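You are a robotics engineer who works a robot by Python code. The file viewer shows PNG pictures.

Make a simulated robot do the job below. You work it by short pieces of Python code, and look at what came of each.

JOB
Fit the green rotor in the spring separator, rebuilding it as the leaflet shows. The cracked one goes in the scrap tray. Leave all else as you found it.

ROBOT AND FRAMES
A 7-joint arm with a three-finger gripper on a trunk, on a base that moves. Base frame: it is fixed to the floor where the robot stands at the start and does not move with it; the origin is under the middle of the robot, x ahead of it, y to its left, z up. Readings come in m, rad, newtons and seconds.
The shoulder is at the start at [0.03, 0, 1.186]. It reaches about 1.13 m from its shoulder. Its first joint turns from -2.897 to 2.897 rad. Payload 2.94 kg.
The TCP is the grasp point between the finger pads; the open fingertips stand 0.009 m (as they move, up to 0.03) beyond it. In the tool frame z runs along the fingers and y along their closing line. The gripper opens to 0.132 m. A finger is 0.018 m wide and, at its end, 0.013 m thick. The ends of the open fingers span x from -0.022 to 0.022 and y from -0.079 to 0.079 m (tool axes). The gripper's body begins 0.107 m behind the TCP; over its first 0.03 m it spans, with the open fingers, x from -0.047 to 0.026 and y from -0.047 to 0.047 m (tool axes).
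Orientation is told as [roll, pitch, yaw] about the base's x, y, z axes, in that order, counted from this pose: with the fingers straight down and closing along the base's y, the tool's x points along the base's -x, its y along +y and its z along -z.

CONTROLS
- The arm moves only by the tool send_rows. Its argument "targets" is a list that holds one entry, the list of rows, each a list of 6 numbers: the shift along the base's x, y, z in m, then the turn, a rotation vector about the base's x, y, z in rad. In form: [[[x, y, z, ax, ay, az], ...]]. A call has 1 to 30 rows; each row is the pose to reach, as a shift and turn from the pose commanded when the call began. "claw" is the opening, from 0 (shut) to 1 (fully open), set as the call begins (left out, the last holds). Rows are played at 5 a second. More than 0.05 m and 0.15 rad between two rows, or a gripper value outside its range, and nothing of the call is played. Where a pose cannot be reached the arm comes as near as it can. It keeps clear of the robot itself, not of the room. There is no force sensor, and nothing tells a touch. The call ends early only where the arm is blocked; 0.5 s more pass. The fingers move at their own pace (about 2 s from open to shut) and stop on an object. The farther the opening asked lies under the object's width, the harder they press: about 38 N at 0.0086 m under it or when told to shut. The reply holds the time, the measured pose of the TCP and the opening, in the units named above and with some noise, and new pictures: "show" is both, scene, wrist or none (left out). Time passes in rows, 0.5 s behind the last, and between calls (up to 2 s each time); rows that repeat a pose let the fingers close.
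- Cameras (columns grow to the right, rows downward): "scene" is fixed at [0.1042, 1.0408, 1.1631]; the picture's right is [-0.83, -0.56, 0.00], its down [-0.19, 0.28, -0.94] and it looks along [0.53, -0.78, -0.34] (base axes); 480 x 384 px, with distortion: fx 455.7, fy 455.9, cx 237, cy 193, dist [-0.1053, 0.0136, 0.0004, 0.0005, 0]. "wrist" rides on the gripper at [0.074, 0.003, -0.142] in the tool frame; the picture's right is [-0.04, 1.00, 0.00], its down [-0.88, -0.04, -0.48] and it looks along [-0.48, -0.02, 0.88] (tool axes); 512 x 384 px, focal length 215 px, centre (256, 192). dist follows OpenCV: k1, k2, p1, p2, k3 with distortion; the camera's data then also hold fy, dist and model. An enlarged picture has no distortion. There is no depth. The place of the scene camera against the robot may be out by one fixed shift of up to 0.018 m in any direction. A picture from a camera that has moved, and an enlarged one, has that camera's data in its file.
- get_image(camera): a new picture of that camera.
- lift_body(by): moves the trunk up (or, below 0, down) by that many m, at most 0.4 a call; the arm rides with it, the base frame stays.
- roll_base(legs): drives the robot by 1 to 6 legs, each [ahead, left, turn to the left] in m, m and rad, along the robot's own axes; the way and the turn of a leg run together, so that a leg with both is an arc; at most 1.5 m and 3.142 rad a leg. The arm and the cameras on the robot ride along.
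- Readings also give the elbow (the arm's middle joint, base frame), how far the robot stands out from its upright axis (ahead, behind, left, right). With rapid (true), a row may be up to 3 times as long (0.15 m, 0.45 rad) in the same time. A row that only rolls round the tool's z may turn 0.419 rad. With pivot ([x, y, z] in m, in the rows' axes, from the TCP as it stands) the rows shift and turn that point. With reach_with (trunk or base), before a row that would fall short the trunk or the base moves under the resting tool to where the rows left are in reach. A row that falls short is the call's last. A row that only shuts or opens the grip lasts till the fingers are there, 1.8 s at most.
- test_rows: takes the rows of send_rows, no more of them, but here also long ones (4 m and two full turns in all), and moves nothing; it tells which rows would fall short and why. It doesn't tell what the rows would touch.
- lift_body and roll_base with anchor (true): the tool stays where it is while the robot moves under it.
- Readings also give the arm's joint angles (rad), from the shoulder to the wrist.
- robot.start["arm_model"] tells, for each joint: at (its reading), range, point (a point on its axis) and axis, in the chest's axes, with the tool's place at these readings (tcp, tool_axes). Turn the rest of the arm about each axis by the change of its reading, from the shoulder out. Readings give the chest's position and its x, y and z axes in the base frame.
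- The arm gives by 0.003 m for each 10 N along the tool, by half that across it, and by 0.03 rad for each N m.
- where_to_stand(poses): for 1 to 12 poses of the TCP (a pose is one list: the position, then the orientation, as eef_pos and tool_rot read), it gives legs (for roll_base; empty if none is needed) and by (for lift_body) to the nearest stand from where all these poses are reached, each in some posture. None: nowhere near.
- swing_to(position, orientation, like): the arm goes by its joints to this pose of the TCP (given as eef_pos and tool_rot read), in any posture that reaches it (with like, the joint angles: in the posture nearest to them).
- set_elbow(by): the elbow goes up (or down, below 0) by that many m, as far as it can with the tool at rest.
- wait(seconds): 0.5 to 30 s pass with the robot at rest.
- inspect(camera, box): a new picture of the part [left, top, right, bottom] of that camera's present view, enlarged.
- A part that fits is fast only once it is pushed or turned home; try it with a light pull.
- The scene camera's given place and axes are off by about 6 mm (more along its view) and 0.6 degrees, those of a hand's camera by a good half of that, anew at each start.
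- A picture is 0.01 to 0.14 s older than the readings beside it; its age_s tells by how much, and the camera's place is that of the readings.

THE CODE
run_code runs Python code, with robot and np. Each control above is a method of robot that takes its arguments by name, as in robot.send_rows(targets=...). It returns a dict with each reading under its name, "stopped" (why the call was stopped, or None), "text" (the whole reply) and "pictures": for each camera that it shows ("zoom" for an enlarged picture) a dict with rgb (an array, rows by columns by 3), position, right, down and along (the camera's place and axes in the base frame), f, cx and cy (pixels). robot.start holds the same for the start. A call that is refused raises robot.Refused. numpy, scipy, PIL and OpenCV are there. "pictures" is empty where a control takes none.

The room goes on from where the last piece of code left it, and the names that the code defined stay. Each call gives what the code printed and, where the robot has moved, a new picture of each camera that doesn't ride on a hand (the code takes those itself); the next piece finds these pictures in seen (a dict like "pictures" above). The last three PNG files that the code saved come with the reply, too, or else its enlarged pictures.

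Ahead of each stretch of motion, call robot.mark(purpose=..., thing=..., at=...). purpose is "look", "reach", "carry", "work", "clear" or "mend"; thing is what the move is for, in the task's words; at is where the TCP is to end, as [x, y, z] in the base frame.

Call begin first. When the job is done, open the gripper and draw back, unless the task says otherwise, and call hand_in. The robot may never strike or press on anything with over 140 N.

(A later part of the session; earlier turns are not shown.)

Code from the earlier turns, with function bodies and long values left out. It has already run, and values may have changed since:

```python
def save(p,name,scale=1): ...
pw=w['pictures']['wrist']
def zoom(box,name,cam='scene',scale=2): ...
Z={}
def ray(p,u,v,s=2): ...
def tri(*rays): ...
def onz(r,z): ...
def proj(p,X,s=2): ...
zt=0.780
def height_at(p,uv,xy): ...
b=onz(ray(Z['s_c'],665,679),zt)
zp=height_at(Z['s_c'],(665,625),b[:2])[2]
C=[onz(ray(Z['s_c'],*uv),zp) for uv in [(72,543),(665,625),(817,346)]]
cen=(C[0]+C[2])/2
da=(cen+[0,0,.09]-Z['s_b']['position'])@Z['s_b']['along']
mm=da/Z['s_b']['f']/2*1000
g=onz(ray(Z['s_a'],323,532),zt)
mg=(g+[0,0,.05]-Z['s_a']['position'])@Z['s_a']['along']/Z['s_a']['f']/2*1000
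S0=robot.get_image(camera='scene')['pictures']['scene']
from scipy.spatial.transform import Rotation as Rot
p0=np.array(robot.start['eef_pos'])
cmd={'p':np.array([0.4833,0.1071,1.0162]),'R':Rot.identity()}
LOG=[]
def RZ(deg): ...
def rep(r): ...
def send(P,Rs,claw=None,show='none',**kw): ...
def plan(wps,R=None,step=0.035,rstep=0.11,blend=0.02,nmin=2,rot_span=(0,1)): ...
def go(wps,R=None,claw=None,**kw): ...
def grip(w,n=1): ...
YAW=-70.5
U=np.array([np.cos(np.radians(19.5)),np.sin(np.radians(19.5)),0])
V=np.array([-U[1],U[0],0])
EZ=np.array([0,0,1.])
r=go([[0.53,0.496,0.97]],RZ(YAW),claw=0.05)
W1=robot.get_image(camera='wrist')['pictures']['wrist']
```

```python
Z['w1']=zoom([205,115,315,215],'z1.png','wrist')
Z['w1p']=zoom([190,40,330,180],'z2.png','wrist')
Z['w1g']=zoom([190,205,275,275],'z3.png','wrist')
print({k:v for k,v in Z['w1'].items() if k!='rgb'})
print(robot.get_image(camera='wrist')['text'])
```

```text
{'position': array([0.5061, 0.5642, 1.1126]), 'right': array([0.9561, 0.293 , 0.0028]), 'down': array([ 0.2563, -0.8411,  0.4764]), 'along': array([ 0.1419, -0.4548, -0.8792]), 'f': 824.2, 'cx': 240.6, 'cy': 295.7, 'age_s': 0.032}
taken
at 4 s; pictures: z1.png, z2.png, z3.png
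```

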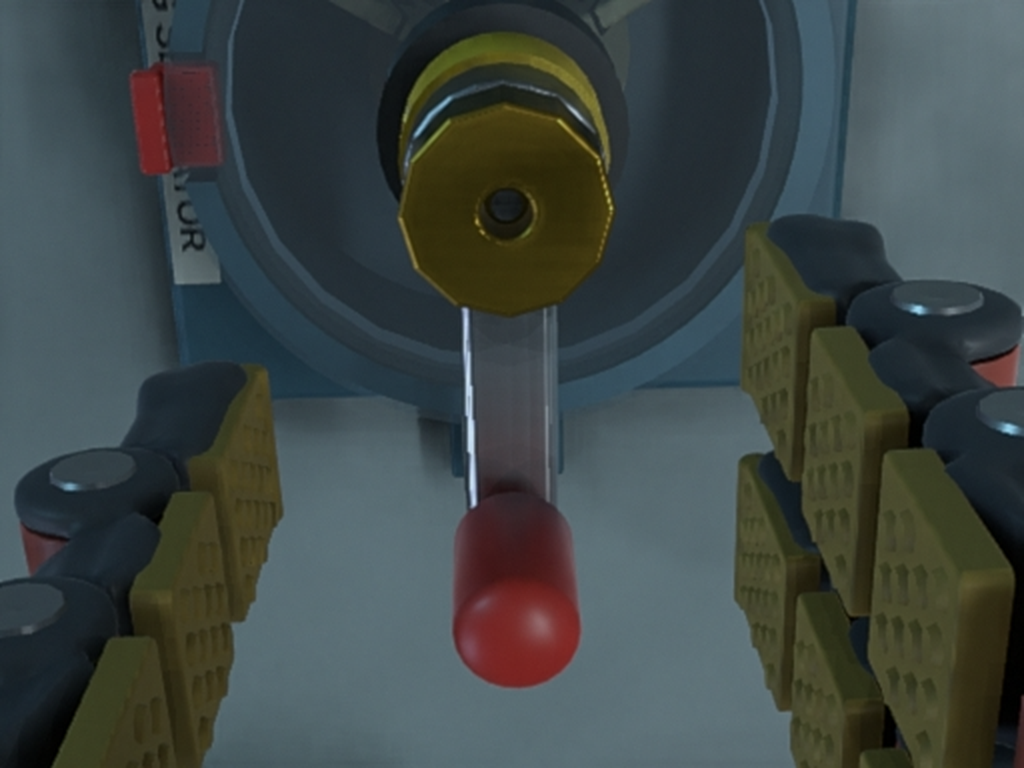

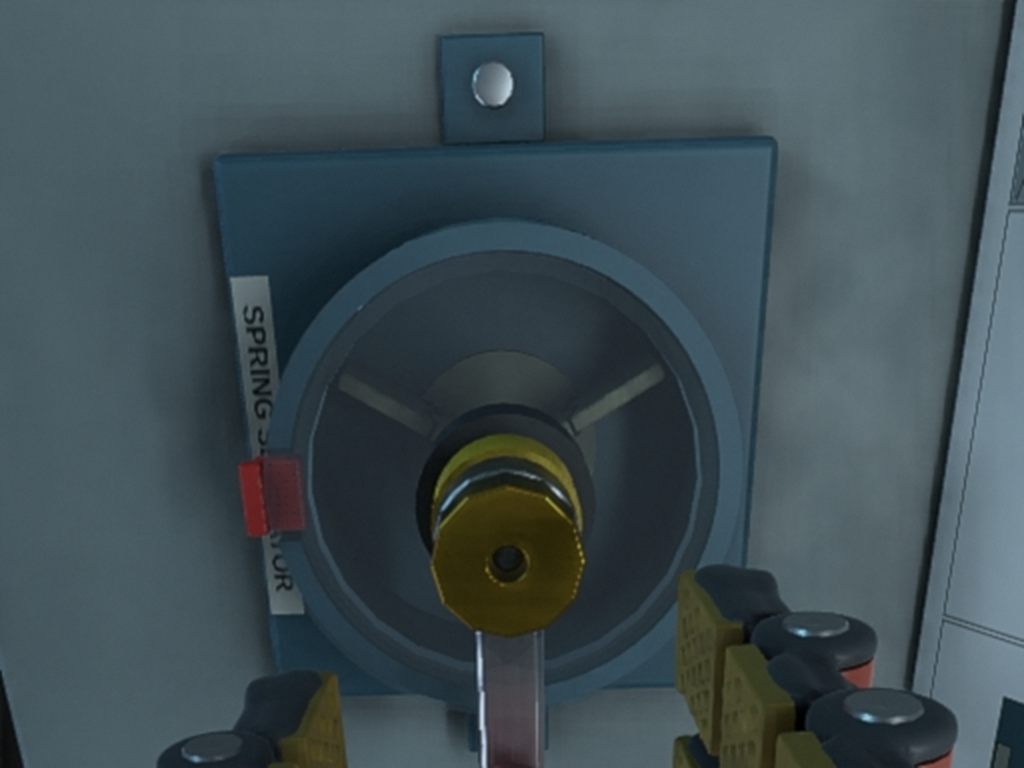

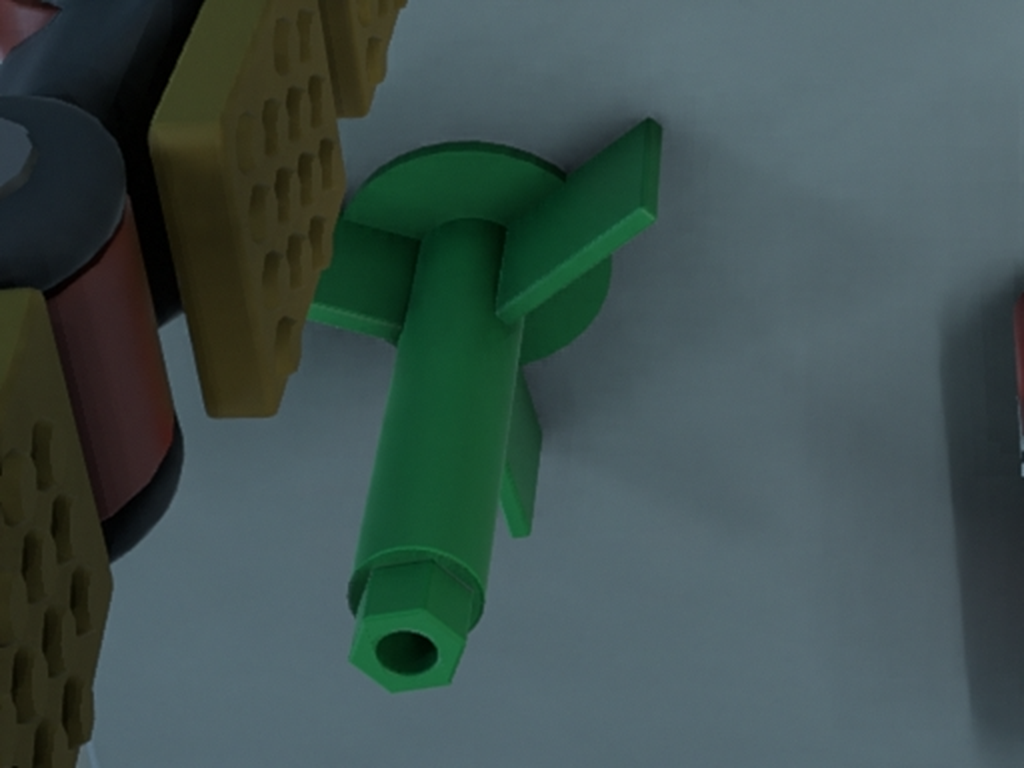

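```python
Z['s1f']=zoom([168,135,248,199],'z1.png')
Z['w1r']=zoom([260,135,345,199],'z2.png','wrist')
Z['w1l']=zoom([180,145,265,209],'z3.png','wrist')
```

```text
at 4 s; pictures: z1.png, z2.png, z3.png
```

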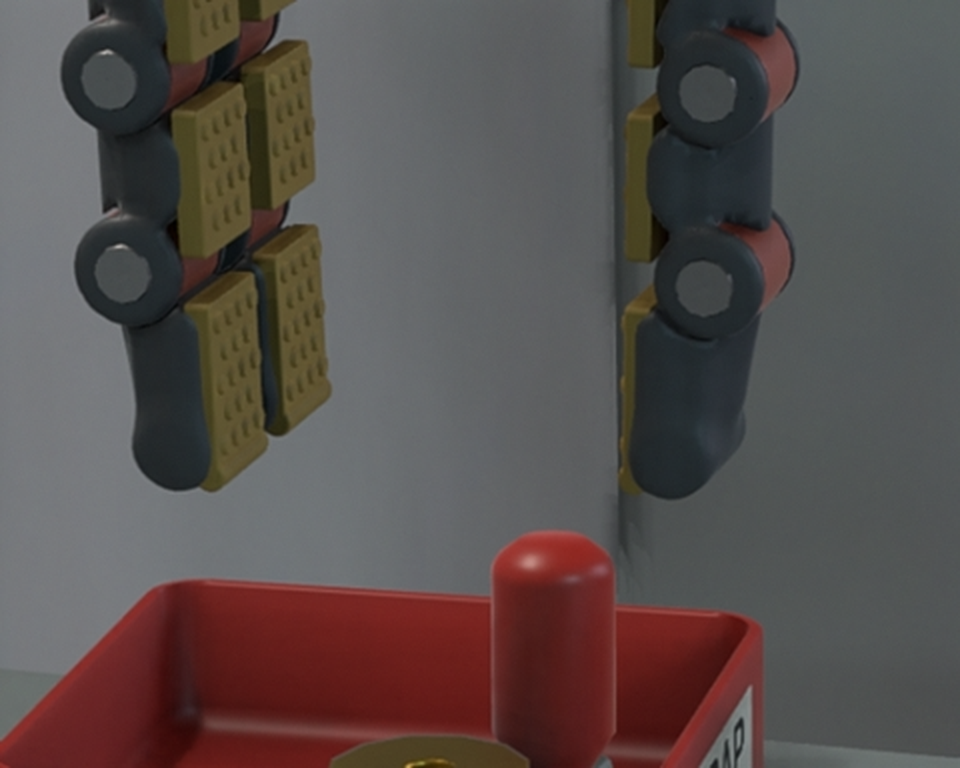

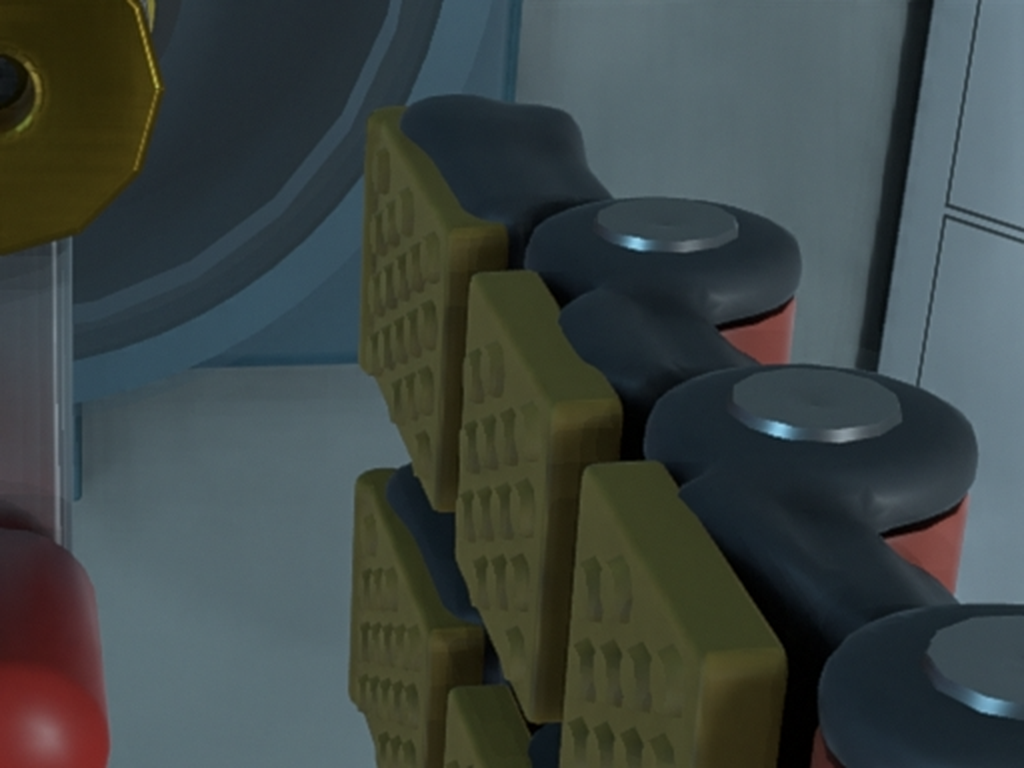

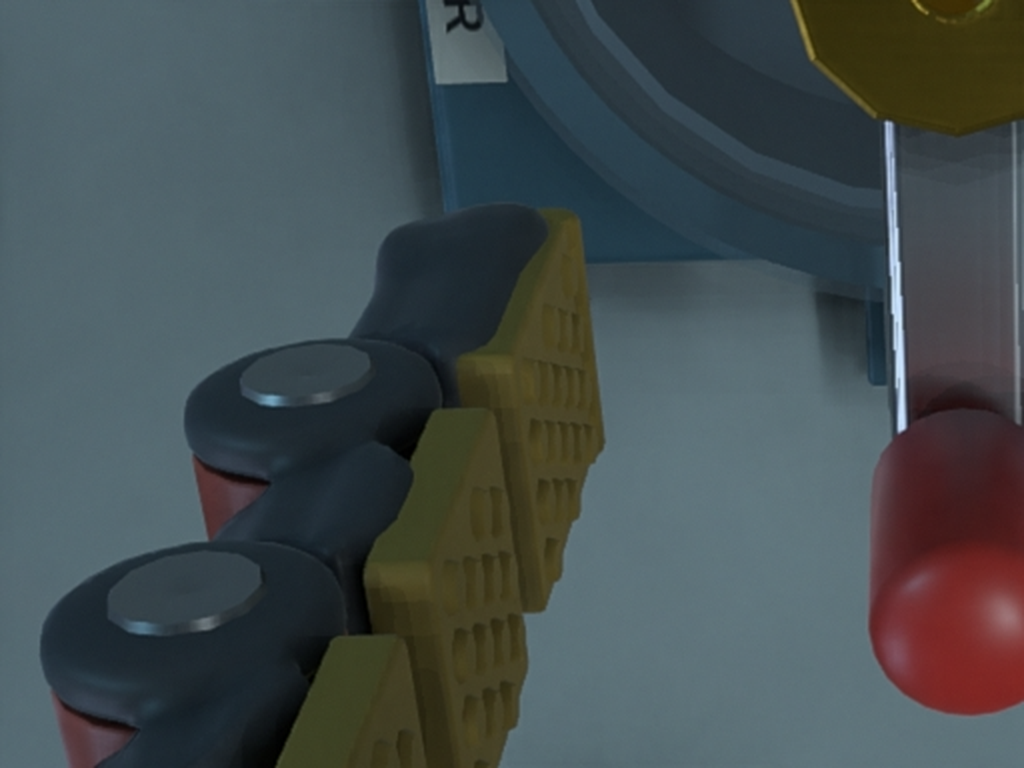

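```python
from scipy.optimize import least_squares
R0=np.diag([-1.,1,-1])
def toolR(rot): return Rot.from_euler('xyz',rot).as_matrix()@R0
def camM(p): 
    M=np.c_[p['right'],p['down'],p['along']]; u,s,vt=np.linalg.svd(M); return u@vt
Rt0=toolR(robot.start['tool_rot']); pt0=np.array(robot.start['eef_pos'])
Rt1=toolR(r['tool_rot']); pt1=np.array(r['eef_pos'])
m0=(Rt0.T@(pw['position']-pt0),Rt0.T@camM(pw)); m1=(Rt1.T@(W1['position']-pt1),Rt1.T@camM(W1))
print(m0[0],m1[0]); print(m0[1],m1[1],sep='\n')
for k in ['w1','w1p','w1g','w1r','w1l']: print(k,Z[k]['position'],Z[k]['along'])
```

```text
[ 0.0745  0.0029 -0.1419] [ 0.0747  0.0017 -0.1429]
[[-0.0441 -0.8784 -0.4758]
 [ 0.999  -0.039  -0.0205]
 [-0.0005 -0.4763  0.8793]]
[[-0.0454 -0.8778 -0.4769]
 [ 0.999  -0.0403 -0.021 ]
 [-0.0008 -0.4774  0.8787]]
w1 [0.5061 0.5642 1.1126] [ 0.1419 -0.4548 -0.8792]
w1p [0.5061 0.5642 1.1126] [ 0.1419 -0.4548 -0.8792]
w1g [0.5061 0.5642 1.1126] [ 0.1419 -0.4548 -0.8792]
w1r [0.5061 0.5642 1.1126] [ 0.1419 -0.4548 -0.8792]
w1l [0.5061 0.5642 1.1126] [ 0.1419 -0.4548 -0.8792]
at 4 s; pictures: none, as the robot has not moved
```

```python
MT=np.array([0.0743,0.003,-0.142]); MR=m0[1]
def toolpose(p):
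    Rt=camM(p)@MR.T; return np.array(p['position'])-Rt@MT,Rt
T0=toolpose(pw);T1=toolpose(W1); print(T0[0],T1[0])
def isw(p): return abs(p['position'][1]-1.0408)>1e-3
CAL=np.zeros(12)
def corr(p,c=None):
    c=CAL if c is None else c
    k=c[:6] if isw(p) else c[6:12]
    M=camM(p); return np.array(p['position'])+M@k[:3], M@Rot.from_rotvec(k[3:]).as_matrix()
def P2(p,X,c=None,s=2):
    o,M=corr(p,c); d=(np.array(X)-o)@M
    u=p['cx']+p['f']*d[...,0]/d[...,2]; v=p['cy']+p['f']*d[...,1]/d[...,2]
    return np.stack([(u+0.5)*s-0.5,(v+0.5)*s-0.5],-1)
def RAY(p,u,v,s=2):
    o,M=corr(p); u=(u+0.5)/s-0.5; v=(v+0.5)/s-0.5
    d=M@np.array([(u-p['cx'])/p['f'],(v-p['cy'])/p['f'],1]); return o,d/np.linalg.norm(d)
OBS={'cap':[('s_b',420,231),('w1',506,214)],
'gtop':[('s_a',332,122),('w1g',406,653)],
'pFL':[('s_c',665,625),('w1p',220,159)],
'pBL':[('s_c',73,543),('w1p',773,142)],
'pFR':[('s_c',816,346),('w_a',685,280)],
'bolt':[('s_c',338,641),('w1p',492,86)],
'bAt':[('s_a',147,436),('w1g',647,214)],
'bAb':[('s_a',149,546),('w1g',651,121)],
'bBt':[('s_a',497,450),('w_a',250,321)],
'tab':[('s_b',733,571),('w1',149,121)],
'tcorner':[('s_a',803,334),('w_b',203,123)]}
def fing(g,op,e):
    a,b,c,b2,c2,h=g; y=op/2
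    return dict(nd=[0.013+a,y+b,e-c],td=[a,-y-b,e-c],nm=[0.013+a,y+b2,e-c2],tm=[a,-y-b2,e-c2],
      n1=[0.013+h,y,e],n2=[0.013-h,y,e],f1=[-0.013+h,y,e],f2=[-0.013-h,y,e],t1=[h,-y,e],t2=[-h,-y,e])
FO1=[('nd','s1f',123,272),('nd','w1r',667,224),('td','s1f',703,288),('td','w1l',305,372),('nm','s1f',109,79),('nm','w1r',817,397),('tm','s1f',707,93),('tm','w1l',185,588),
('n1','s1f',216,489),('n1','w1r',368,113),('n2','s1f',267,446),('n2','w1r',360,370),('f1','s1f',284,434),('f1','w1r',356,476),('f2','s1f',330,395),('f2','w1r',349,695),('t1','s1f',620,489),('t1','w1l',579,214),('t2','w1l',605,445)]
FO0=[('t2','g',489,652),('t1','g',547,657),('n1','w_a',86,476),('n2','w_a',65,612),('f1','w_a',52,672),('nd','g',404,623),('td','g',567,562),('nd','w_a',334,545),('nm','w_a',530,660),('nm','g',409,525)]
names=list(OBS)
X0=np.array([tri(*[ray(Z[k],u,v) for k,u,v in OBS[n]])[0] for n in names])
def res(x,show=False):
    c=x[:12];g=x[12:18];e1=x[18];e0=x[19];X=x[20:].reshape(-1,3);out=[]
    for n,Xi in zip(names,X):
        for k,u,v in OBS[n]:
            d=P2(Z[k],Xi,c)-[u,v]; out+=list(d/2)
            if show: print(n,k,d.round(1))
    for FO,T,op,e in ((FO1,T1,0.0504,e1),(FO0,T0,0.132,e0)):
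        F=fing(g,op,e)
        for n,k,u,v in FO:
            d=P2(Z[k],T[0]+T[1]@np.array(F[n]),c)-[u,v]; out+=list(d/4)
            if show: print(n,k,d.round(1))
    out+=list(c[:3]/0.003)+list(c[3:6]/0.006)+list(c[6:9]/0.012)+list(c[9:12]/0.01)+[(e0-0.009)/0.0005]
    return np.array(out)
x0=np.r_[np.zeros(12),0.011,0.012,0.025,0.012,0.05,0.009,0.025,0.009,X0.ravel()]
sol=least_squares(res,x0,x_scale=0.001,loss='soft_l1'); res(sol.x,True)
print('cal',sol.x[:12]*1000,'\ng',sol.x[12:20]*1000); 
for n,X in zip(names,sol.x[20:].reshape(-1,3)): print(n,X)
```

```text
[0.4831 0.107  1.0161] [0.5285 0.4933 0.9706]
cap s_b [-1.2  0.1]
cap w1 [-0.8  0.3]
gtop s_a [ 0.3 -0.2]
gtop w1g [ 0.2 -0.1]
pFL s_c [-3.9  0.4]
pFL w1p [-5.4  1. ]
pBL s_c [0.9 0.1]
pBL w1p [ 0.9 -0.2]
pFR s_c [-0.3 -0.2]
pFR w_a [-0.1 -0.4]
bolt s_c [ 0.7 -0. ]
bolt w1p [ 0.7 -0.2]
bAt s_a [-0.1  0. ]
bAt w1g [-0.1  0. ]
bAb s_a [-0.7  0.3]
bAb w1g [-0.5  0.3]
bBt s_a [0.7 0.3]
bBt w_a [0.3 0.9]
tab s_b [ 0.3 -0.1]
tab w1 [ 0.2 -0.1]
tcorner s_a [0.3 0.1]
tcorner w_b [0.2 0.5]
nd s1f [-2.6  0.8]
nd w1r [-0.2 -1.7]
td s1f [ 0.6 -0.5]
td w1l [ 2.6 -0.2]
nm s1f [-2.   0.9]
nm w1r [-1.1  4.3]
tm s1f [1.7 1. ]
tm w1l [-0.8  0.1]
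n1 s1f [ 6.  -1.8]
n1 w1r [ 0.3 -0.5]
n2 s1f [0.5 2.4]
n2 w1r [-0.2 -3.9]
f1 s1f [ 4.3 -3.3]
f1 w1r [0.1 1. ]
f2 s1f [ 1.  -0.7]
f2 w1r [-0.3  2.4]
t1 s1f [-2.5 -0.6]
t1 w1l [ 0.9 -2.1]
t2 w1l [1.4 0. ]
t2 g [-2.2  1.2]
t1 g [-6.2  0.9]
n1 w_a [ 1.2 -1.8]
n2 w_a [-2.5 -0. ]
f1 w_a [-0.2 -0.2]
nd g [ 0.9 -2.1]
td g [ 1.5 -2.3]
nd w_a [ 2.1 -1.1]
nm w_a [-1.1 -0.4]
nm g [ 1.2 -0.5]
cal [-2.0804 -0.0572  6.7533 -6.401  -2.7413 -1.1418  0.7842  4.95   -6.0931
  3.5677 10.131   1.0892] 
g [10.5747 12.3382 28.7778 13.0904 54.3772  8.8422 29.1706  8.9268]
cap [0.5251 0.5053 0.9007]
gtop [0.5315 0.2986 0.8698]
pFL [0.443  0.5471 0.7958]
pBL [0.5642 0.588  0.7952]
pFR [0.4859 0.4203 0.7936]
bolt [0.4996 0.5799 0.7895]
bAt [0.5536 0.3349 0.806 ]
bAb [0.553  0.3349 0.7808]
bBt [0.4893 0.2993 0.8055]
tab [0.4727 0.4881 0.8449]
tcorner [0.4923 0.138  0.7785]
at 4 s; pictures: none, as the robot has not moved
```

```python
OBS['pFL']=[('s_c',665,626),('w1p',218,158)]
OBS['pBR']=[('w_a',667,672)]
OBS['pFLb']=[('s_c',665,679)]
OBS['pBLb']=[('s_c',73,595)]
OBS['bBb']=[('w_a',209,306),('s_a',494,560)]
OBS['tc2']=[('pw',668,595)]; Z['pw']=pw
del OBS['tc2']
EXTRA=[]  # extra finger obs sets (FO,T,op,index of e)
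def fit(show=False):
    global CAL,PT,names,G
    names=list(OBS)
    X0=np.array([tri(*[ray(Z[k],u,v) for k,u,v in OBS[n]])[0] if len(OBS[n])>1 else onz(ray(Z[OBS[n][0][0]],*OBS[n][0][1:]),0.785) for n in names])
    def res(x,show=False):
        c=x[:12];g=x[12:18];e1=x[18];e0=x[19];X=x[20:].reshape(-1,3);out=[];D=dict(zip(names,X))
        for n,Xi in D.items():
            for k,u,v in OBS[n]:
                d=P2(Z[k],Xi,c)-[u,v]; out+=list(d/2)
                if show and np.abs(d).max()>2: print(n,k,d.round(1))
        for FO,T,op,e in [(FO1,T1,0.0504,e1),(FO0,T0,0.132,e0)]+[(a,b,cc,e1) for a,b,cc in EXTRA]:
            F=fing(g,op,e)
            for n,k,u,v in FO:
                d=P2(Z[k],T[0]+T[1]@np.array(F[n]),c)-[u,v]; out+=list(d/4)
                if show and np.abs(d).max()>4: print(n,k,d.round(1))
        s=0.0004
        out+=[(D[n][2]-D['pFL'][2])/s for n in ('pBL','pFR','pBR')]
        out+=[(D[n][2]-D['pFLb'][2])/s for n in ('pBLb','bAb','bBb','tcorner')]
        for a,b in (('pFL','pFLb'),('pBL','pBLb'),('bAt','bAb'),('bBt','bBb')): out+=list((D[a]-D[b])[:2]/s)
        out+=list(((D['pBL']+D['pFR'])/2-D['cap'])[:2]/0.0007)
        out+=[(D['bAt'][2]-D['bBt'][2])/s]
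        out+=list(c[:3]/[0.003,0.003,0.005])+list(c[3:6]/0.006)+list(c[6:9]/0.012)+list(c[9:12]/0.01)+[(e0-0.009)/0.0005]
        return np.array(out)
    x0=np.r_[np.zeros(12),0.011,0.012,0.025,0.012,0.05,0.009,0.025,0.009,X0.ravel()]
    sol=least_squares(res,x0,x_scale=0.001,loss='soft_l1'); res(sol.x,show)
    CAL=sol.x[:12];G=sol.x[12:20];PT=dict(zip(names,sol.x[20:].reshape(-1,3)))
    cov=np.linalg.inv(sol.jac.T@sol.jac); sd=np.sqrt(np.diag(cov))
    print('cost',sol.cost,'cal',CAL*1000,'\nsd',sd[:12]*1000,'\ng',G*1000)
    for i,n in enumerate(names): print(n,PT[n],(sd[20+3*i:23+3*i]*1000).round(2))
fit(True)
```

```text
pFL w1p [-4.7  4.2]
tcorner s_a [ 1.6 -3.3]
tcorner w_b [3.  1.6]
pFLb s_c [-0.7  2.2]
n1 s1f [ 7.2 -3.6]
n2 w1r [-1.8 -4.3]
f1 s1f [ 5.7 -4. ]
t2 g [-1.3  4.4]
t1 g [-5.3  3.8]
cost 21.833928167072173 cal [-2.6584 -0.4421  6.9901 -7.5891  0.8482 -0.4554  3.4758 10.0095 -7.8167
  9.3046  6.4269  2.8251] 
sd [0.3589 0.5788 0.6489 2.8209 2.1276 1.5463 1.723  2.4426 2.6643 3.0272
 2.1439 2.071 ] 
g [10.5496 12.4155 28.6234 13.1863 54.1634  8.8577 29.6453  8.9499]
cap [0.5254 0.5051 0.8998] [0.3  0.35 0.83]
gtop [0.532  0.299  0.8698] [0.56 1.07 0.98]
pFL [0.4431 0.5465 0.7938] [0.78 0.86 0.93]
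pBL [0.5651 0.5882 0.7938] [0.56 0.58 0.96]
pFR [0.4857 0.4216 0.7937] [0.6  0.79 0.9 ]
bolt [0.5001 0.58   0.7881] [0.6  0.61 1.03]
bAt [0.5542 0.3351 0.806 ] [0.58 0.7  0.92]
bAb [0.5539 0.3351 0.7809] [0.61 0.71 0.99]
bBt [0.4895 0.3004 0.8059] [0.57 0.73 0.89]
tab [0.4731 0.4879 0.8437] [0.47 0.45 0.89]
tcorner [0.4925 0.1397 0.7805] [0.89 1.59 1.2 ]
pBR [0.6063 0.4634 0.7938] [1.1  1.43 1.01]
pFLb [0.443  0.5463 0.781 ] [0.78 0.91 0.96]
pBLb [0.5655 0.5883 0.7812] [0.72 0.69 1.01]
bBb [0.4895 0.3006 0.781 ] [0.58 0.74 0.95]
at 4 s; pictures: none, as the robot has not moved
```

```python
S=np.array([0.5254,0.5051,0])
def uv(u,v,z): return S+u*U+v*V+z*EZ
def touv(X): d=np.array(X)-S; return np.array([d@U,d@V,d[2]])
robot.mark(purpose='reach',thing='brass cap',at=list(uv(0,0,0.917)))
r=go([uv(0,0,0.938)],step=0.015)
def now(n=4):
    Ts=[toolpose(robot.get_image(camera='wrist')['pictures']['wrist']) for i in range(n)]
    p=np.mean([t[0] for t in Ts],0); Rm=Rot.from_matrix([t[1]@R0 for t in Ts]).mean()
    print('tool uvz',touv(p),'cmd uvz',touv(cmd['p']),'rpy',Rm.as_euler('xyz',degrees=True).round(2),'spread',np.ptp([t[0] for t in Ts],axis=0)*1000)
    return p,Rm.as_matrix()@R0
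T2=now()
Z['w2']=zoom([200,115,320,215],'z1.png','wrist')
Z['w2p']=zoom([180,30,340,180],'z2.png','wrist')
Z['s2']=zoom([165,165,245,229],'z3.png')
print(P2(Z['w2'],PT['cap']))
```

```text
t 5.4 cmd [0.5254 0.5051 0.938 ] meas [0.5253 0.5022 0.9401] err mm [-0.1 -2.9  2.1] rot deg [  0.    -0.06 -70.47] open 0.0504 stopped None
tool uvz [-0.0001 -0.0011  0.9398] cmd uvz [0.    0.    0.938] rpy [ -0.05  -0.04 -70.37] spread [0. 0. 0.]
[506.0945 386.8433]
at 5 s; pictures: scene, z1.png, z2.png, z3.png
```

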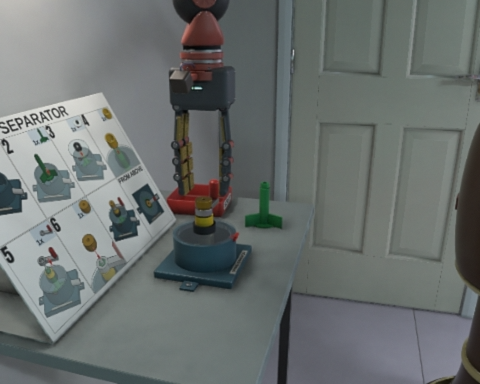

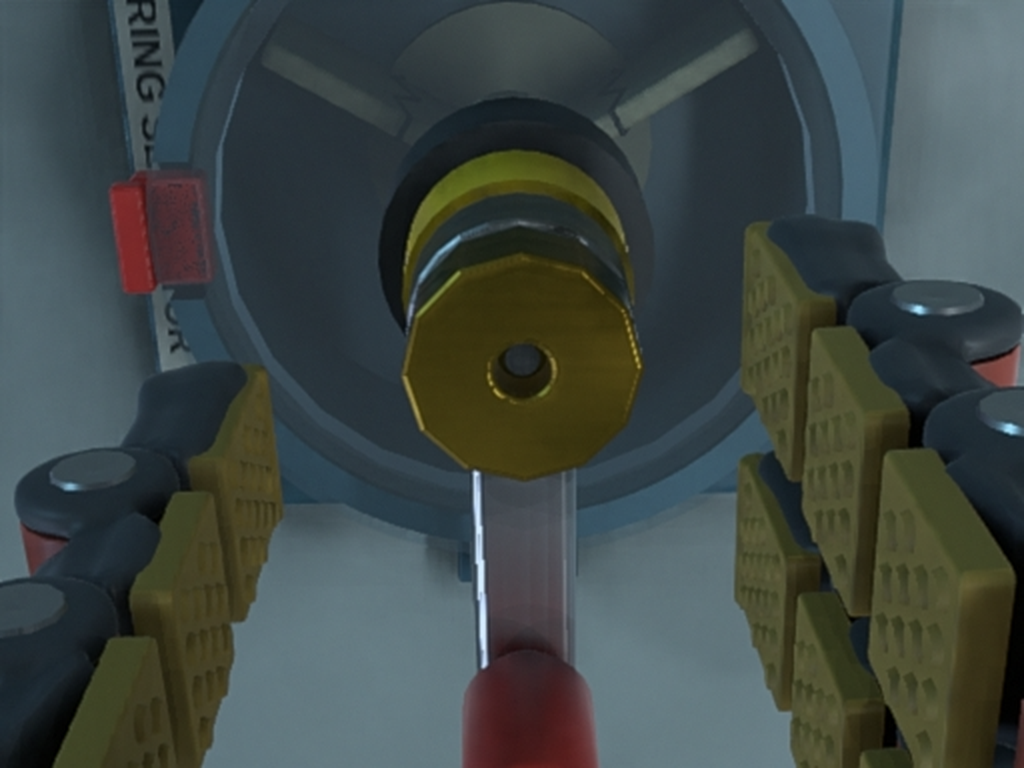

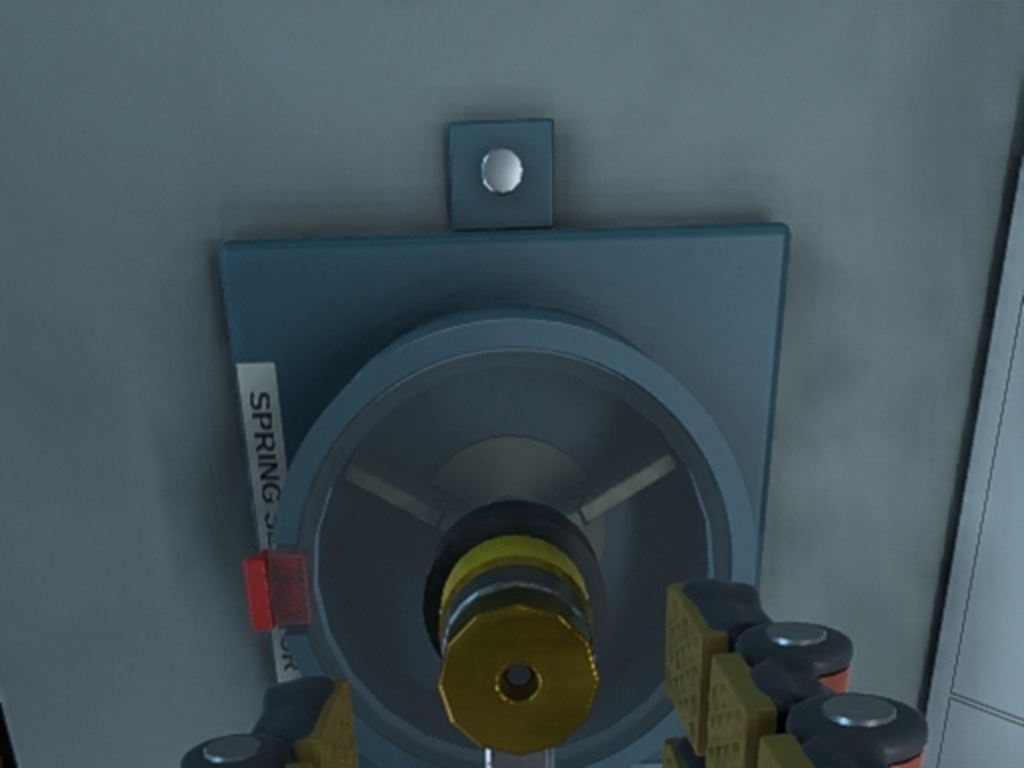

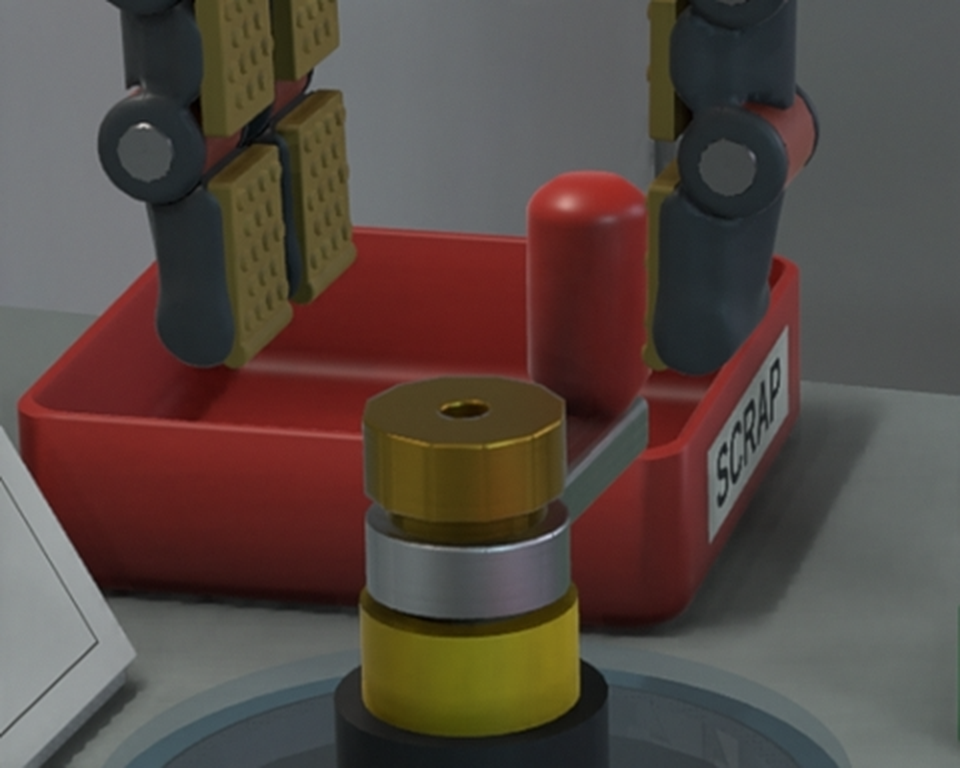

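```python
print(r['eef_pos'],r['tool_rot'],r['chest position'],r['chest axes'],r['robot x, y, heading'])
OBS['cap']+= [('w2',522,370),('w2p',519,681)]
OBS['tab']+= [('w2',133,237)]
OBS['pFL']+= [('w2p',223,245)]
OBS['pBL']+= [('w2p',786,228)]
OBS['bolt']+=[('w2p',502,171)]
FO2=[('nd','s2',144,151),('td','s2',727,167),('n1','s2',238,366),('n2','s2',290,320),('f1','s2',306,300),('f2','s2',355,256),('t1','s2',645,364)]
STOPS=[dict(T=T0,FO=FO0,op=0.132,keys=['w_a','w_b','pw'],cmd=pt0),dict(T=T1,FO=FO1,op=0.0504,keys=['w1','w1p','w1g','w1r','w1l'],cmd=LOG[0][0]),dict(T=T2,FO=FO2,op=0.0504,keys=['w2','w2p'],cmd=LOG[1][0])]
def wcam(T,c):
    p,Rt=T; M=Rt@MR; return p+Rt@MT+M@c[:3], M@Rot.from_rotvec(c[3:6]).as_matrix()
def pj(p,cam,X,s=2):
    d=(np.array(X)-cam[0])@cam[1]
    u=p['cx']+p['f']*d[...,0]/d[...,2]; v=p['cy']+p['f']*d[...,1]/d[...,2]
    return np.stack([(u+0.5)*s-0.5,(v+0.5)*s-0.5],-1)
def fit(show=False):
    global CAL,PT,names,G,TS
    names=list(OBS); ns=len(STOPS)
    X0=np.array([PT[n] if n in PT else tri(*[ray(Z[k],u,v) for k,u,v in OBS[n]])[0] for n in names])
    k2s={k:i for i,s in enumerate(STOPS) for k in s['keys']}
    def poses(x): return [(s['T'][0]+d[:3],Rot.from_rotvec(d[3:]).as_matrix()@s['T'][1]) for s,d in zip(STOPS,x[20:20+6*ns].reshape(-1,6))]
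    def res(x,show=False):
        c=x[:12];g=x[12:18];e1=x[18];e0=x[19];X=x[20+6*ns:].reshape(-1,3);out=[];D=dict(zip(names,X))
        Ts=poses(x); cams=[wcam(T,c) for T in Ts]; sc=corr(Z['s_b'],c)
        cam=lambda k: cams[k2s[k]] if k in k2s else sc
        for n,Xi in D.items():
            for k,u,v in OBS[n]:
                d=pj(Z[k],cam(k),Xi)-[u,v]; out+=list(d/1.5)
                if show and np.abs(d).max()>2: print(n,k,d.round(1))
        for s,T in zip(STOPS,Ts):
            F=fing(g,s['op'],e0 if s['op']>0.1 else e1)
            for n,k,u,v in s['FO']:
                d=pj(Z[k],cam(k),T[0]+T[1]@np.array(F[n]))-[u,v]; out+=list(d/(2 if n[1] in 'dm' else 5))
                if show and np.abs(d).max()>4: print(n,k,d.round(1))
        s=0.0004
        out+=[(D[n][2]-D['pFL'][2])/s for n in ('pBL','pFR','pBR')]
        out+=[(D[n][2]-D['pFLb'][2])/s for n in ('pBLb','bAb','bBb','tcorner')]
        for a,b in (('pFL','pFLb'),('pBL','pBLb'),('bAt','bAb'),('bBt','bBb')): out+=list((D[a]-D[b])[:2]/s)
        out+=list(((D['pBL']+D['pFR'])/2-D['cap'])[:2]/0.0007)
        out+=[(D['bAt'][2]-D['bBt'][2])/s]
        out+=list(c[:3]/[0.003,0.003,0.005])+list(c[3:6]/0.006)+list(c[6:9]/0.012)+list(c[9:12]/0.01)+[(e0-0.009)/0.0005]
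        out+=list((x[20:20+6*ns].reshape(-1,6)/[0.001,0.001,0.001,0.002,0.002,0.002]).ravel())
        return np.array(out)
    x0=np.r_[CAL,G,np.zeros(6*ns),X0.ravel()]
    sol=least_squares(res,x0,x_scale=0.001,loss='soft_l1',max_nfev=60); res(sol.x,show)
    CAL=sol.x[:12];G=sol.x[12:20];PT=dict(zip(names,sol.x[20+6*ns:].reshape(-1,3)));TS=poses(sol.x)
    print('cost',sol.cost,'cal',CAL*1000,'\ng',G*1000)
    for s,T in zip(STOPS,TS): print('pose',touv(T[0]),'-read',((T[0]-s['T'][0])*1000).round(1),'-cmd',((T[0]-s['cmd'])*1000).round(1),Rot.from_matrix(T[1]@R0).as_euler('xyz',degrees=True).round(2))
    for i,n in enumerate(names): print(n,PT[n],touv(PT[n]))
fit(True)
```

```text
[0.5253, 0.5022, 0.9401] [0.0, -0.001, -1.23] [0.0063, 0.006, 1.1855] [[1.0, 0.0, -0.0045], [0.0, 1.0, -0.0049], [0.0045, 0.0049, 1.0]] [-0.0, 0.0017, -0.0]
pFL s_c [-4.5  0.8]
pFL w1p [-2.9  1.4]
t2 g [-2.7  4.1]
t1 g [-6.5  3.6]
n1 s1f [ 6.8 -3.3]
n2 w1r [-0.9 -4.5]
f1 s1f [ 5.1 -3.5]
n1 s2 [ 9.3 -3.8]
f1 s2 [ 7.8 -0.6]
cost 33.96291539448017 cal [-2.2033 -0.2512  6.7341 -7.1304 -2.0974 -0.4713  1.39   11.6209 -7.1494
 10.8678  8.5864  1.7381] 
g [10.5094 12.454  28.6518 13.2222 54.2728  8.8766 29.4923  8.9517]
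pose [-0.1724 -0.3602  1.0165] -read [-0.   1.1  0.5] -cmd [-0.2  0.9  0.3] [-0.09  0.11  0.07]
pose [-0.0004 -0.0123  0.9697] -read [ 0.7  0.1 -0.9] -cmd [-0.9 -2.6 -0.3] [  0.14  -0.06 -70.44]
pose [-0.0013 -0.0026  0.9401] -read [-0.6 -1.8  0.3] -cmd [-0.3 -2.9  2.1] [ -0.06  -0.08 -70.4 ]
cap [0.5259 0.5053 0.8991] [0.0005 0.     0.8991]
gtop [0.5321 0.2993 0.8697] [-0.0624 -0.1962  0.8697]
pFL [0.4437 0.5472 0.7935] [-0.0629  0.067   0.7935]
pBL [0.5652 0.5881 0.7934] [0.0653 0.065  0.7934]
pFR [0.4858 0.4219 0.7935] [-0.0651 -0.0652  0.7935]
bolt [0.5004 0.58   0.7875] [0.0014 0.0789 0.7875]
bAt [0.5542 0.3354 0.806 ] [-0.0295 -0.1696  0.806 ]
bAb [0.5538 0.3353 0.7809] [-0.0299 -0.1695  0.7809]
bBt [0.4894 0.3008 0.8059] [-0.1021 -0.1806  0.8059]
tab [0.4736 0.4879 0.8431] [-0.0546  0.0011  0.8431]
tcorner [0.4925 0.1396 0.7802] [-0.153  -0.3336  0.7802]
pBR [0.6062 0.4637 0.7935] [ 0.0624 -0.066   0.7935]
pFLb [0.4435 0.5466 0.7809] [-0.0634  0.0665  0.7809]
pBLb [0.5656 0.5884 0.781 ] [0.0658 0.0651 0.781 ]
bBb [0.4894 0.301  0.781 ] [-0.1021 -0.1804  0.781 ]
at 5 s; pictures: none, as the robot has not moved
```

```python
import cv2
z=robot.inspect(camera='scene',box=[165,165,245,229]); print(z['text'],z.get('taken'))
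z=z['pictures']['zoom']
def track(a,b,box,m=30):
    l,t,rr,bb=box
    A=cv2.cvtColor(a['rgb'],cv2.COLOR_RGB2GRAY).astype(np.float32);B=cv2.cvtColor(b['rgb'],cv2.COLOR_RGB2GRAY).astype(np.float32)
    T=A[t:bb,l:rr]; l0=max(0,l-m);t0=max(0,t-m)
    Rr=cv2.matchTemplate(B[t0:bb+m,l0:rr+m],T,cv2.TM_CCOEFF_NORMED)
    y,x=np.unravel_index(Rr.argmax(),Rr.shape)
    def sub(f): return 0.5*(f[0]-f[2])/(f[0]-2*f[1]+f[2]) if len(f)==3 else 0
    return np.array([x+l0-l+sub(Rr[y,max(x-1,0):x+2]),y+t0-t+sub(Rr[max(y-1,0):y+2,x])]),Rr.max()
print(track(Z['s2'],z,(45,50,105,105)))
now()
print(robot.test_rows(targets=[[[0,0,-0.02,0,0,0]]]))
```

```text
5.98 times; it has an f, cx and cy of its own None
(array([-0.0184,  0.01  ]), np.float32(0.99946636))
tool uvz [-0.0001 -0.0011  0.9398] cmd uvz [0.    0.    0.938] rpy [ -0.05  -0.04 -70.37] spread [0. 0. 0.]
{'stopped': None, 'text': 'every row is in reach', 'every row is in reach': '', 'pictures': {}}
at 5 s; pictures: scene, 045_zoom.png
```

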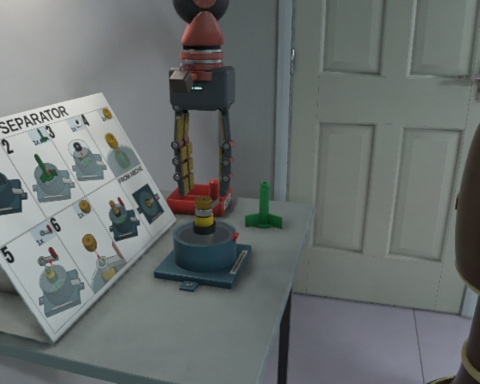

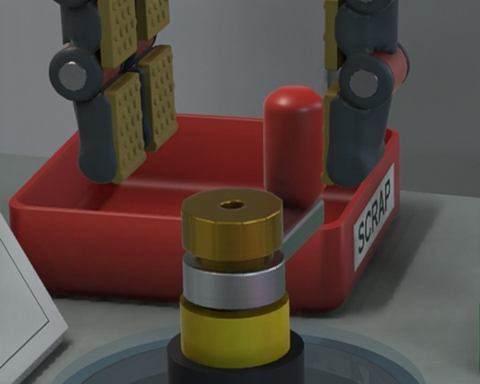

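```python
S=np.array([PT['cap'][0],PT['cap'][1],0])
OFF=TS[2][0]-cmd['p']   # true - commanded
print(OFF)
r=go([uv(0,0,0.9178)-OFF],step=0.012)
def look(tag):
    Z[tag+'w']=zoom([200,115,320,215],'z1.png','wrist')
    Z[tag+'s']=zoom([165,165,245,229],'z3.png')
    Z[tag+'p']=zoom([170,30,350,180],'z2.png','wrist')
T3=now(1); look('3')
```

```text
[-0.0003 -0.0029  0.0021]
t 6.8 cmd [0.5262 0.5082 0.9157] meas [0.525  0.5051 0.9164] err mm [-1.215  -3.1231  0.6699] rot deg [  0.    -0.06 -70.47] open 0.0504 stopped None
tool uvz [-0.0017  0.0002  0.9173] cmd uvz [0.0013 0.0026 0.9157] rpy [ -0.01  -0.07 -70.43] spread [0. 0. 0.]
at 7 s; pictures: scene, z1.png, z3.png, z2.png
```

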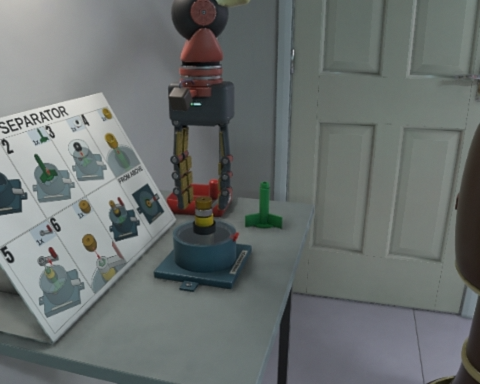

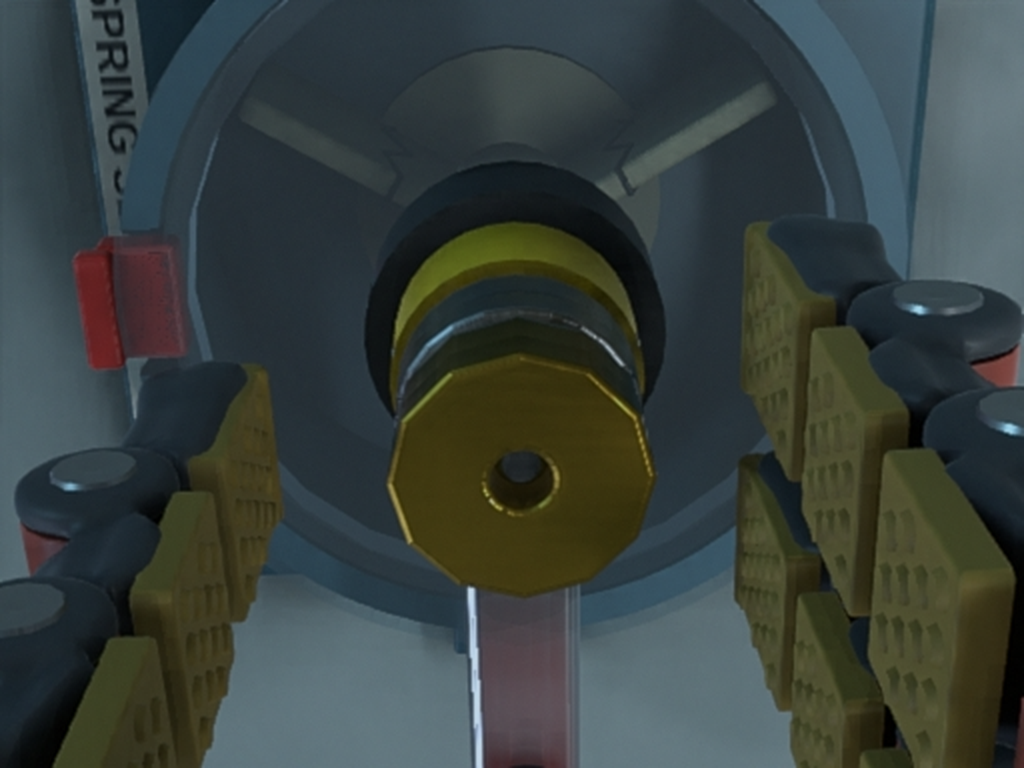

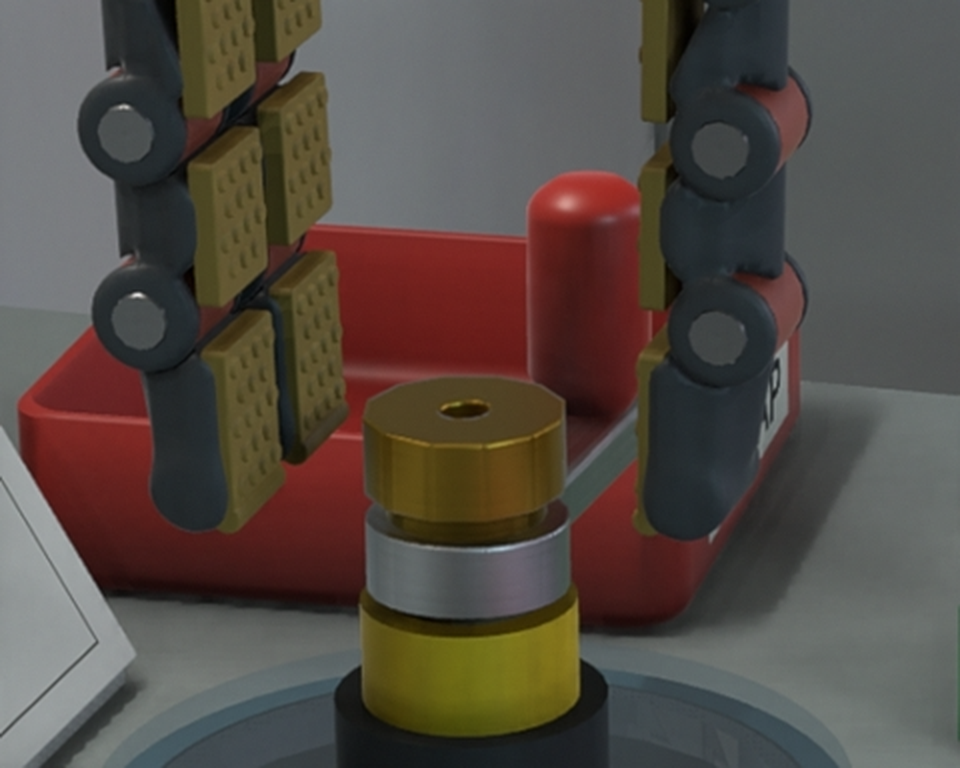

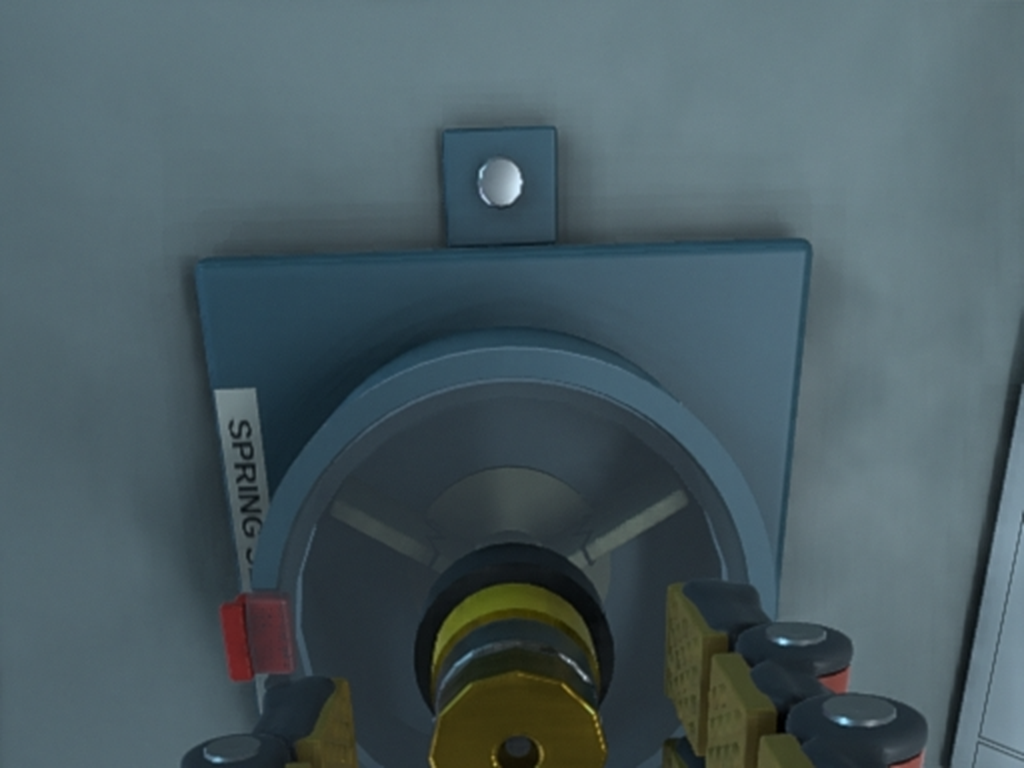

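```python
OBS['cap']+= [('3w',521,482)]
OBS['tab']+= [('3w',99,309)]
OBS['pFL']+= [('3p',201,263)]
OBS['pBL']+= [('3p',807,244)]
OBS['bolt']+=[('3p',500,182)]
FO3=[('nd','3s',139,321),('td','3s',718,338),('nm','3s',126,133),('tm','3s',720,149),('n1','3s',233,531),('n2','3s',284,484),('f1','3s',299,462),('f2','3s',347,416),('t1','3s',637,528)]
STOPS.append(dict(T=(np.array(r['eef_pos']),T3[1]),FO=FO3,op=0.0504,keys=['3w','3p'],cmd=cmd['p'].copy()))
fit(True)
```

```text
cap 3w [-0.2 -2.2]
pFL s_c [-6.2  1. ]
pFL 3p [-2.3  0.7]
pFLb s_c [-2.1  0.9]
t2 g [-2.6  4.3]
t1 g [-6.4  3.8]
nm w1r [-1.   4.6]
n1 s1f [ 6.5 -2.8]
n2 w1r [-0.4 -4.8]
f1 s1f [ 4.9 -3. ]
n1 s2 [ 8.9 -3.9]
f1 s2 [ 7.5 -0.7]
n1 3s [ 7.6 -2.2]
f1 3s [ 7.9 -1.2]
t1 3s [-4.6  0.6]
cost 41.62452440812112 cal [-2.1106 -0.1454  6.7301 -6.98   -2.6691 -0.9558  1.1814 11.4626 -6.5189
 10.5381  8.8536  1.1414] 
g [10.4983 12.4262 28.6834 13.1421 54.3941  8.874  29.3651  8.9526]
pose [-0.1728 -0.36    1.0163] -read [0.1 1.3 0.2] -cmd [-0.1  1.2  0.1] [-0.1   0.11  0.06]
pose [-0.0009 -0.0126  0.9693] -read [ 0.8 -0.1 -1.4] -cmd [-0.7 -2.8 -0.7] [  0.13  -0.05 -70.46]
pose [-0.0017 -0.0029  0.9397] -read [-0.4 -2.  -0. ] -cmd [-0.2 -3.1  1.7] [ -0.04  -0.04 -70.4 ]
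pose [-0.0012  0.0003  0.9173] -read [-0.3  0.1  0.9] -cmd [-1.5 -3.   1.5] [ -0.02  -0.15 -70.42]
cap [0.526  0.5051 0.899 ] [ 0.0001 -0.0003  0.899 ]
gtop [0.5321 0.2994 0.8696] [-0.0629 -0.1962  0.8696]
pFL [0.4441 0.5472 0.7933] [-0.0631  0.0668  0.7933]
pBL [0.5651 0.588  0.7933] [0.0645 0.0649 0.7933]
pFR [0.4859 0.4217 0.7933] [-0.0657 -0.0655  0.7933]
bolt [0.5004 0.5799 0.7875] [0.0008 0.0788 0.7875]
bAt [0.5541 0.3354 0.8059] [-0.0301 -0.1696  0.8059]
bAb [0.5537 0.3354 0.7808] [-0.0305 -0.1695  0.7808]
bBt [0.4895 0.3007 0.8058] [-0.1027 -0.1807  0.8058]
tab [0.4737 0.4877 0.843 ] [-0.0551  0.0009  0.843 ]
tcorner [0.4925 0.1395 0.7801] [-0.1535 -0.3336  0.7801]
pBR [0.6061 0.4633 0.7933] [ 0.0616 -0.0663  0.7933]
pFLb [0.4437 0.5464 0.7808] [-0.0638  0.0662  0.7808]
pBLb [0.5655 0.5883 0.7809] [0.065  0.065  0.7809]
bBb [0.4895 0.3009 0.7809] [-0.1026 -0.1805  0.7809]
at 7 s; pictures: none, as the robot has not moved
```

```python
p=cmd['p']+0.0012*U-0.0003*V
r=send([p]*4,[cmd['R']]*4,claw=0.018)
T4=now(1); look('4')
```

```text
t 7.7 cmd [0.5274 0.5083 0.9157] meas [0.5263 0.5056 0.9164] err mm [-1.1464 -2.7409  0.6699] rot deg [ -0.06  -0.23 -70.36] open 0.0262 stopped None
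tool uvz [0.0007 0.0011 0.9162] cmd uvz [0.0025 0.0023 0.9157] rpy [ -0.21  -0.18 -70.47] spread [0. 0. 0.]
at 8 s; pictures: scene, z1.png, z3.png, z2.png
```

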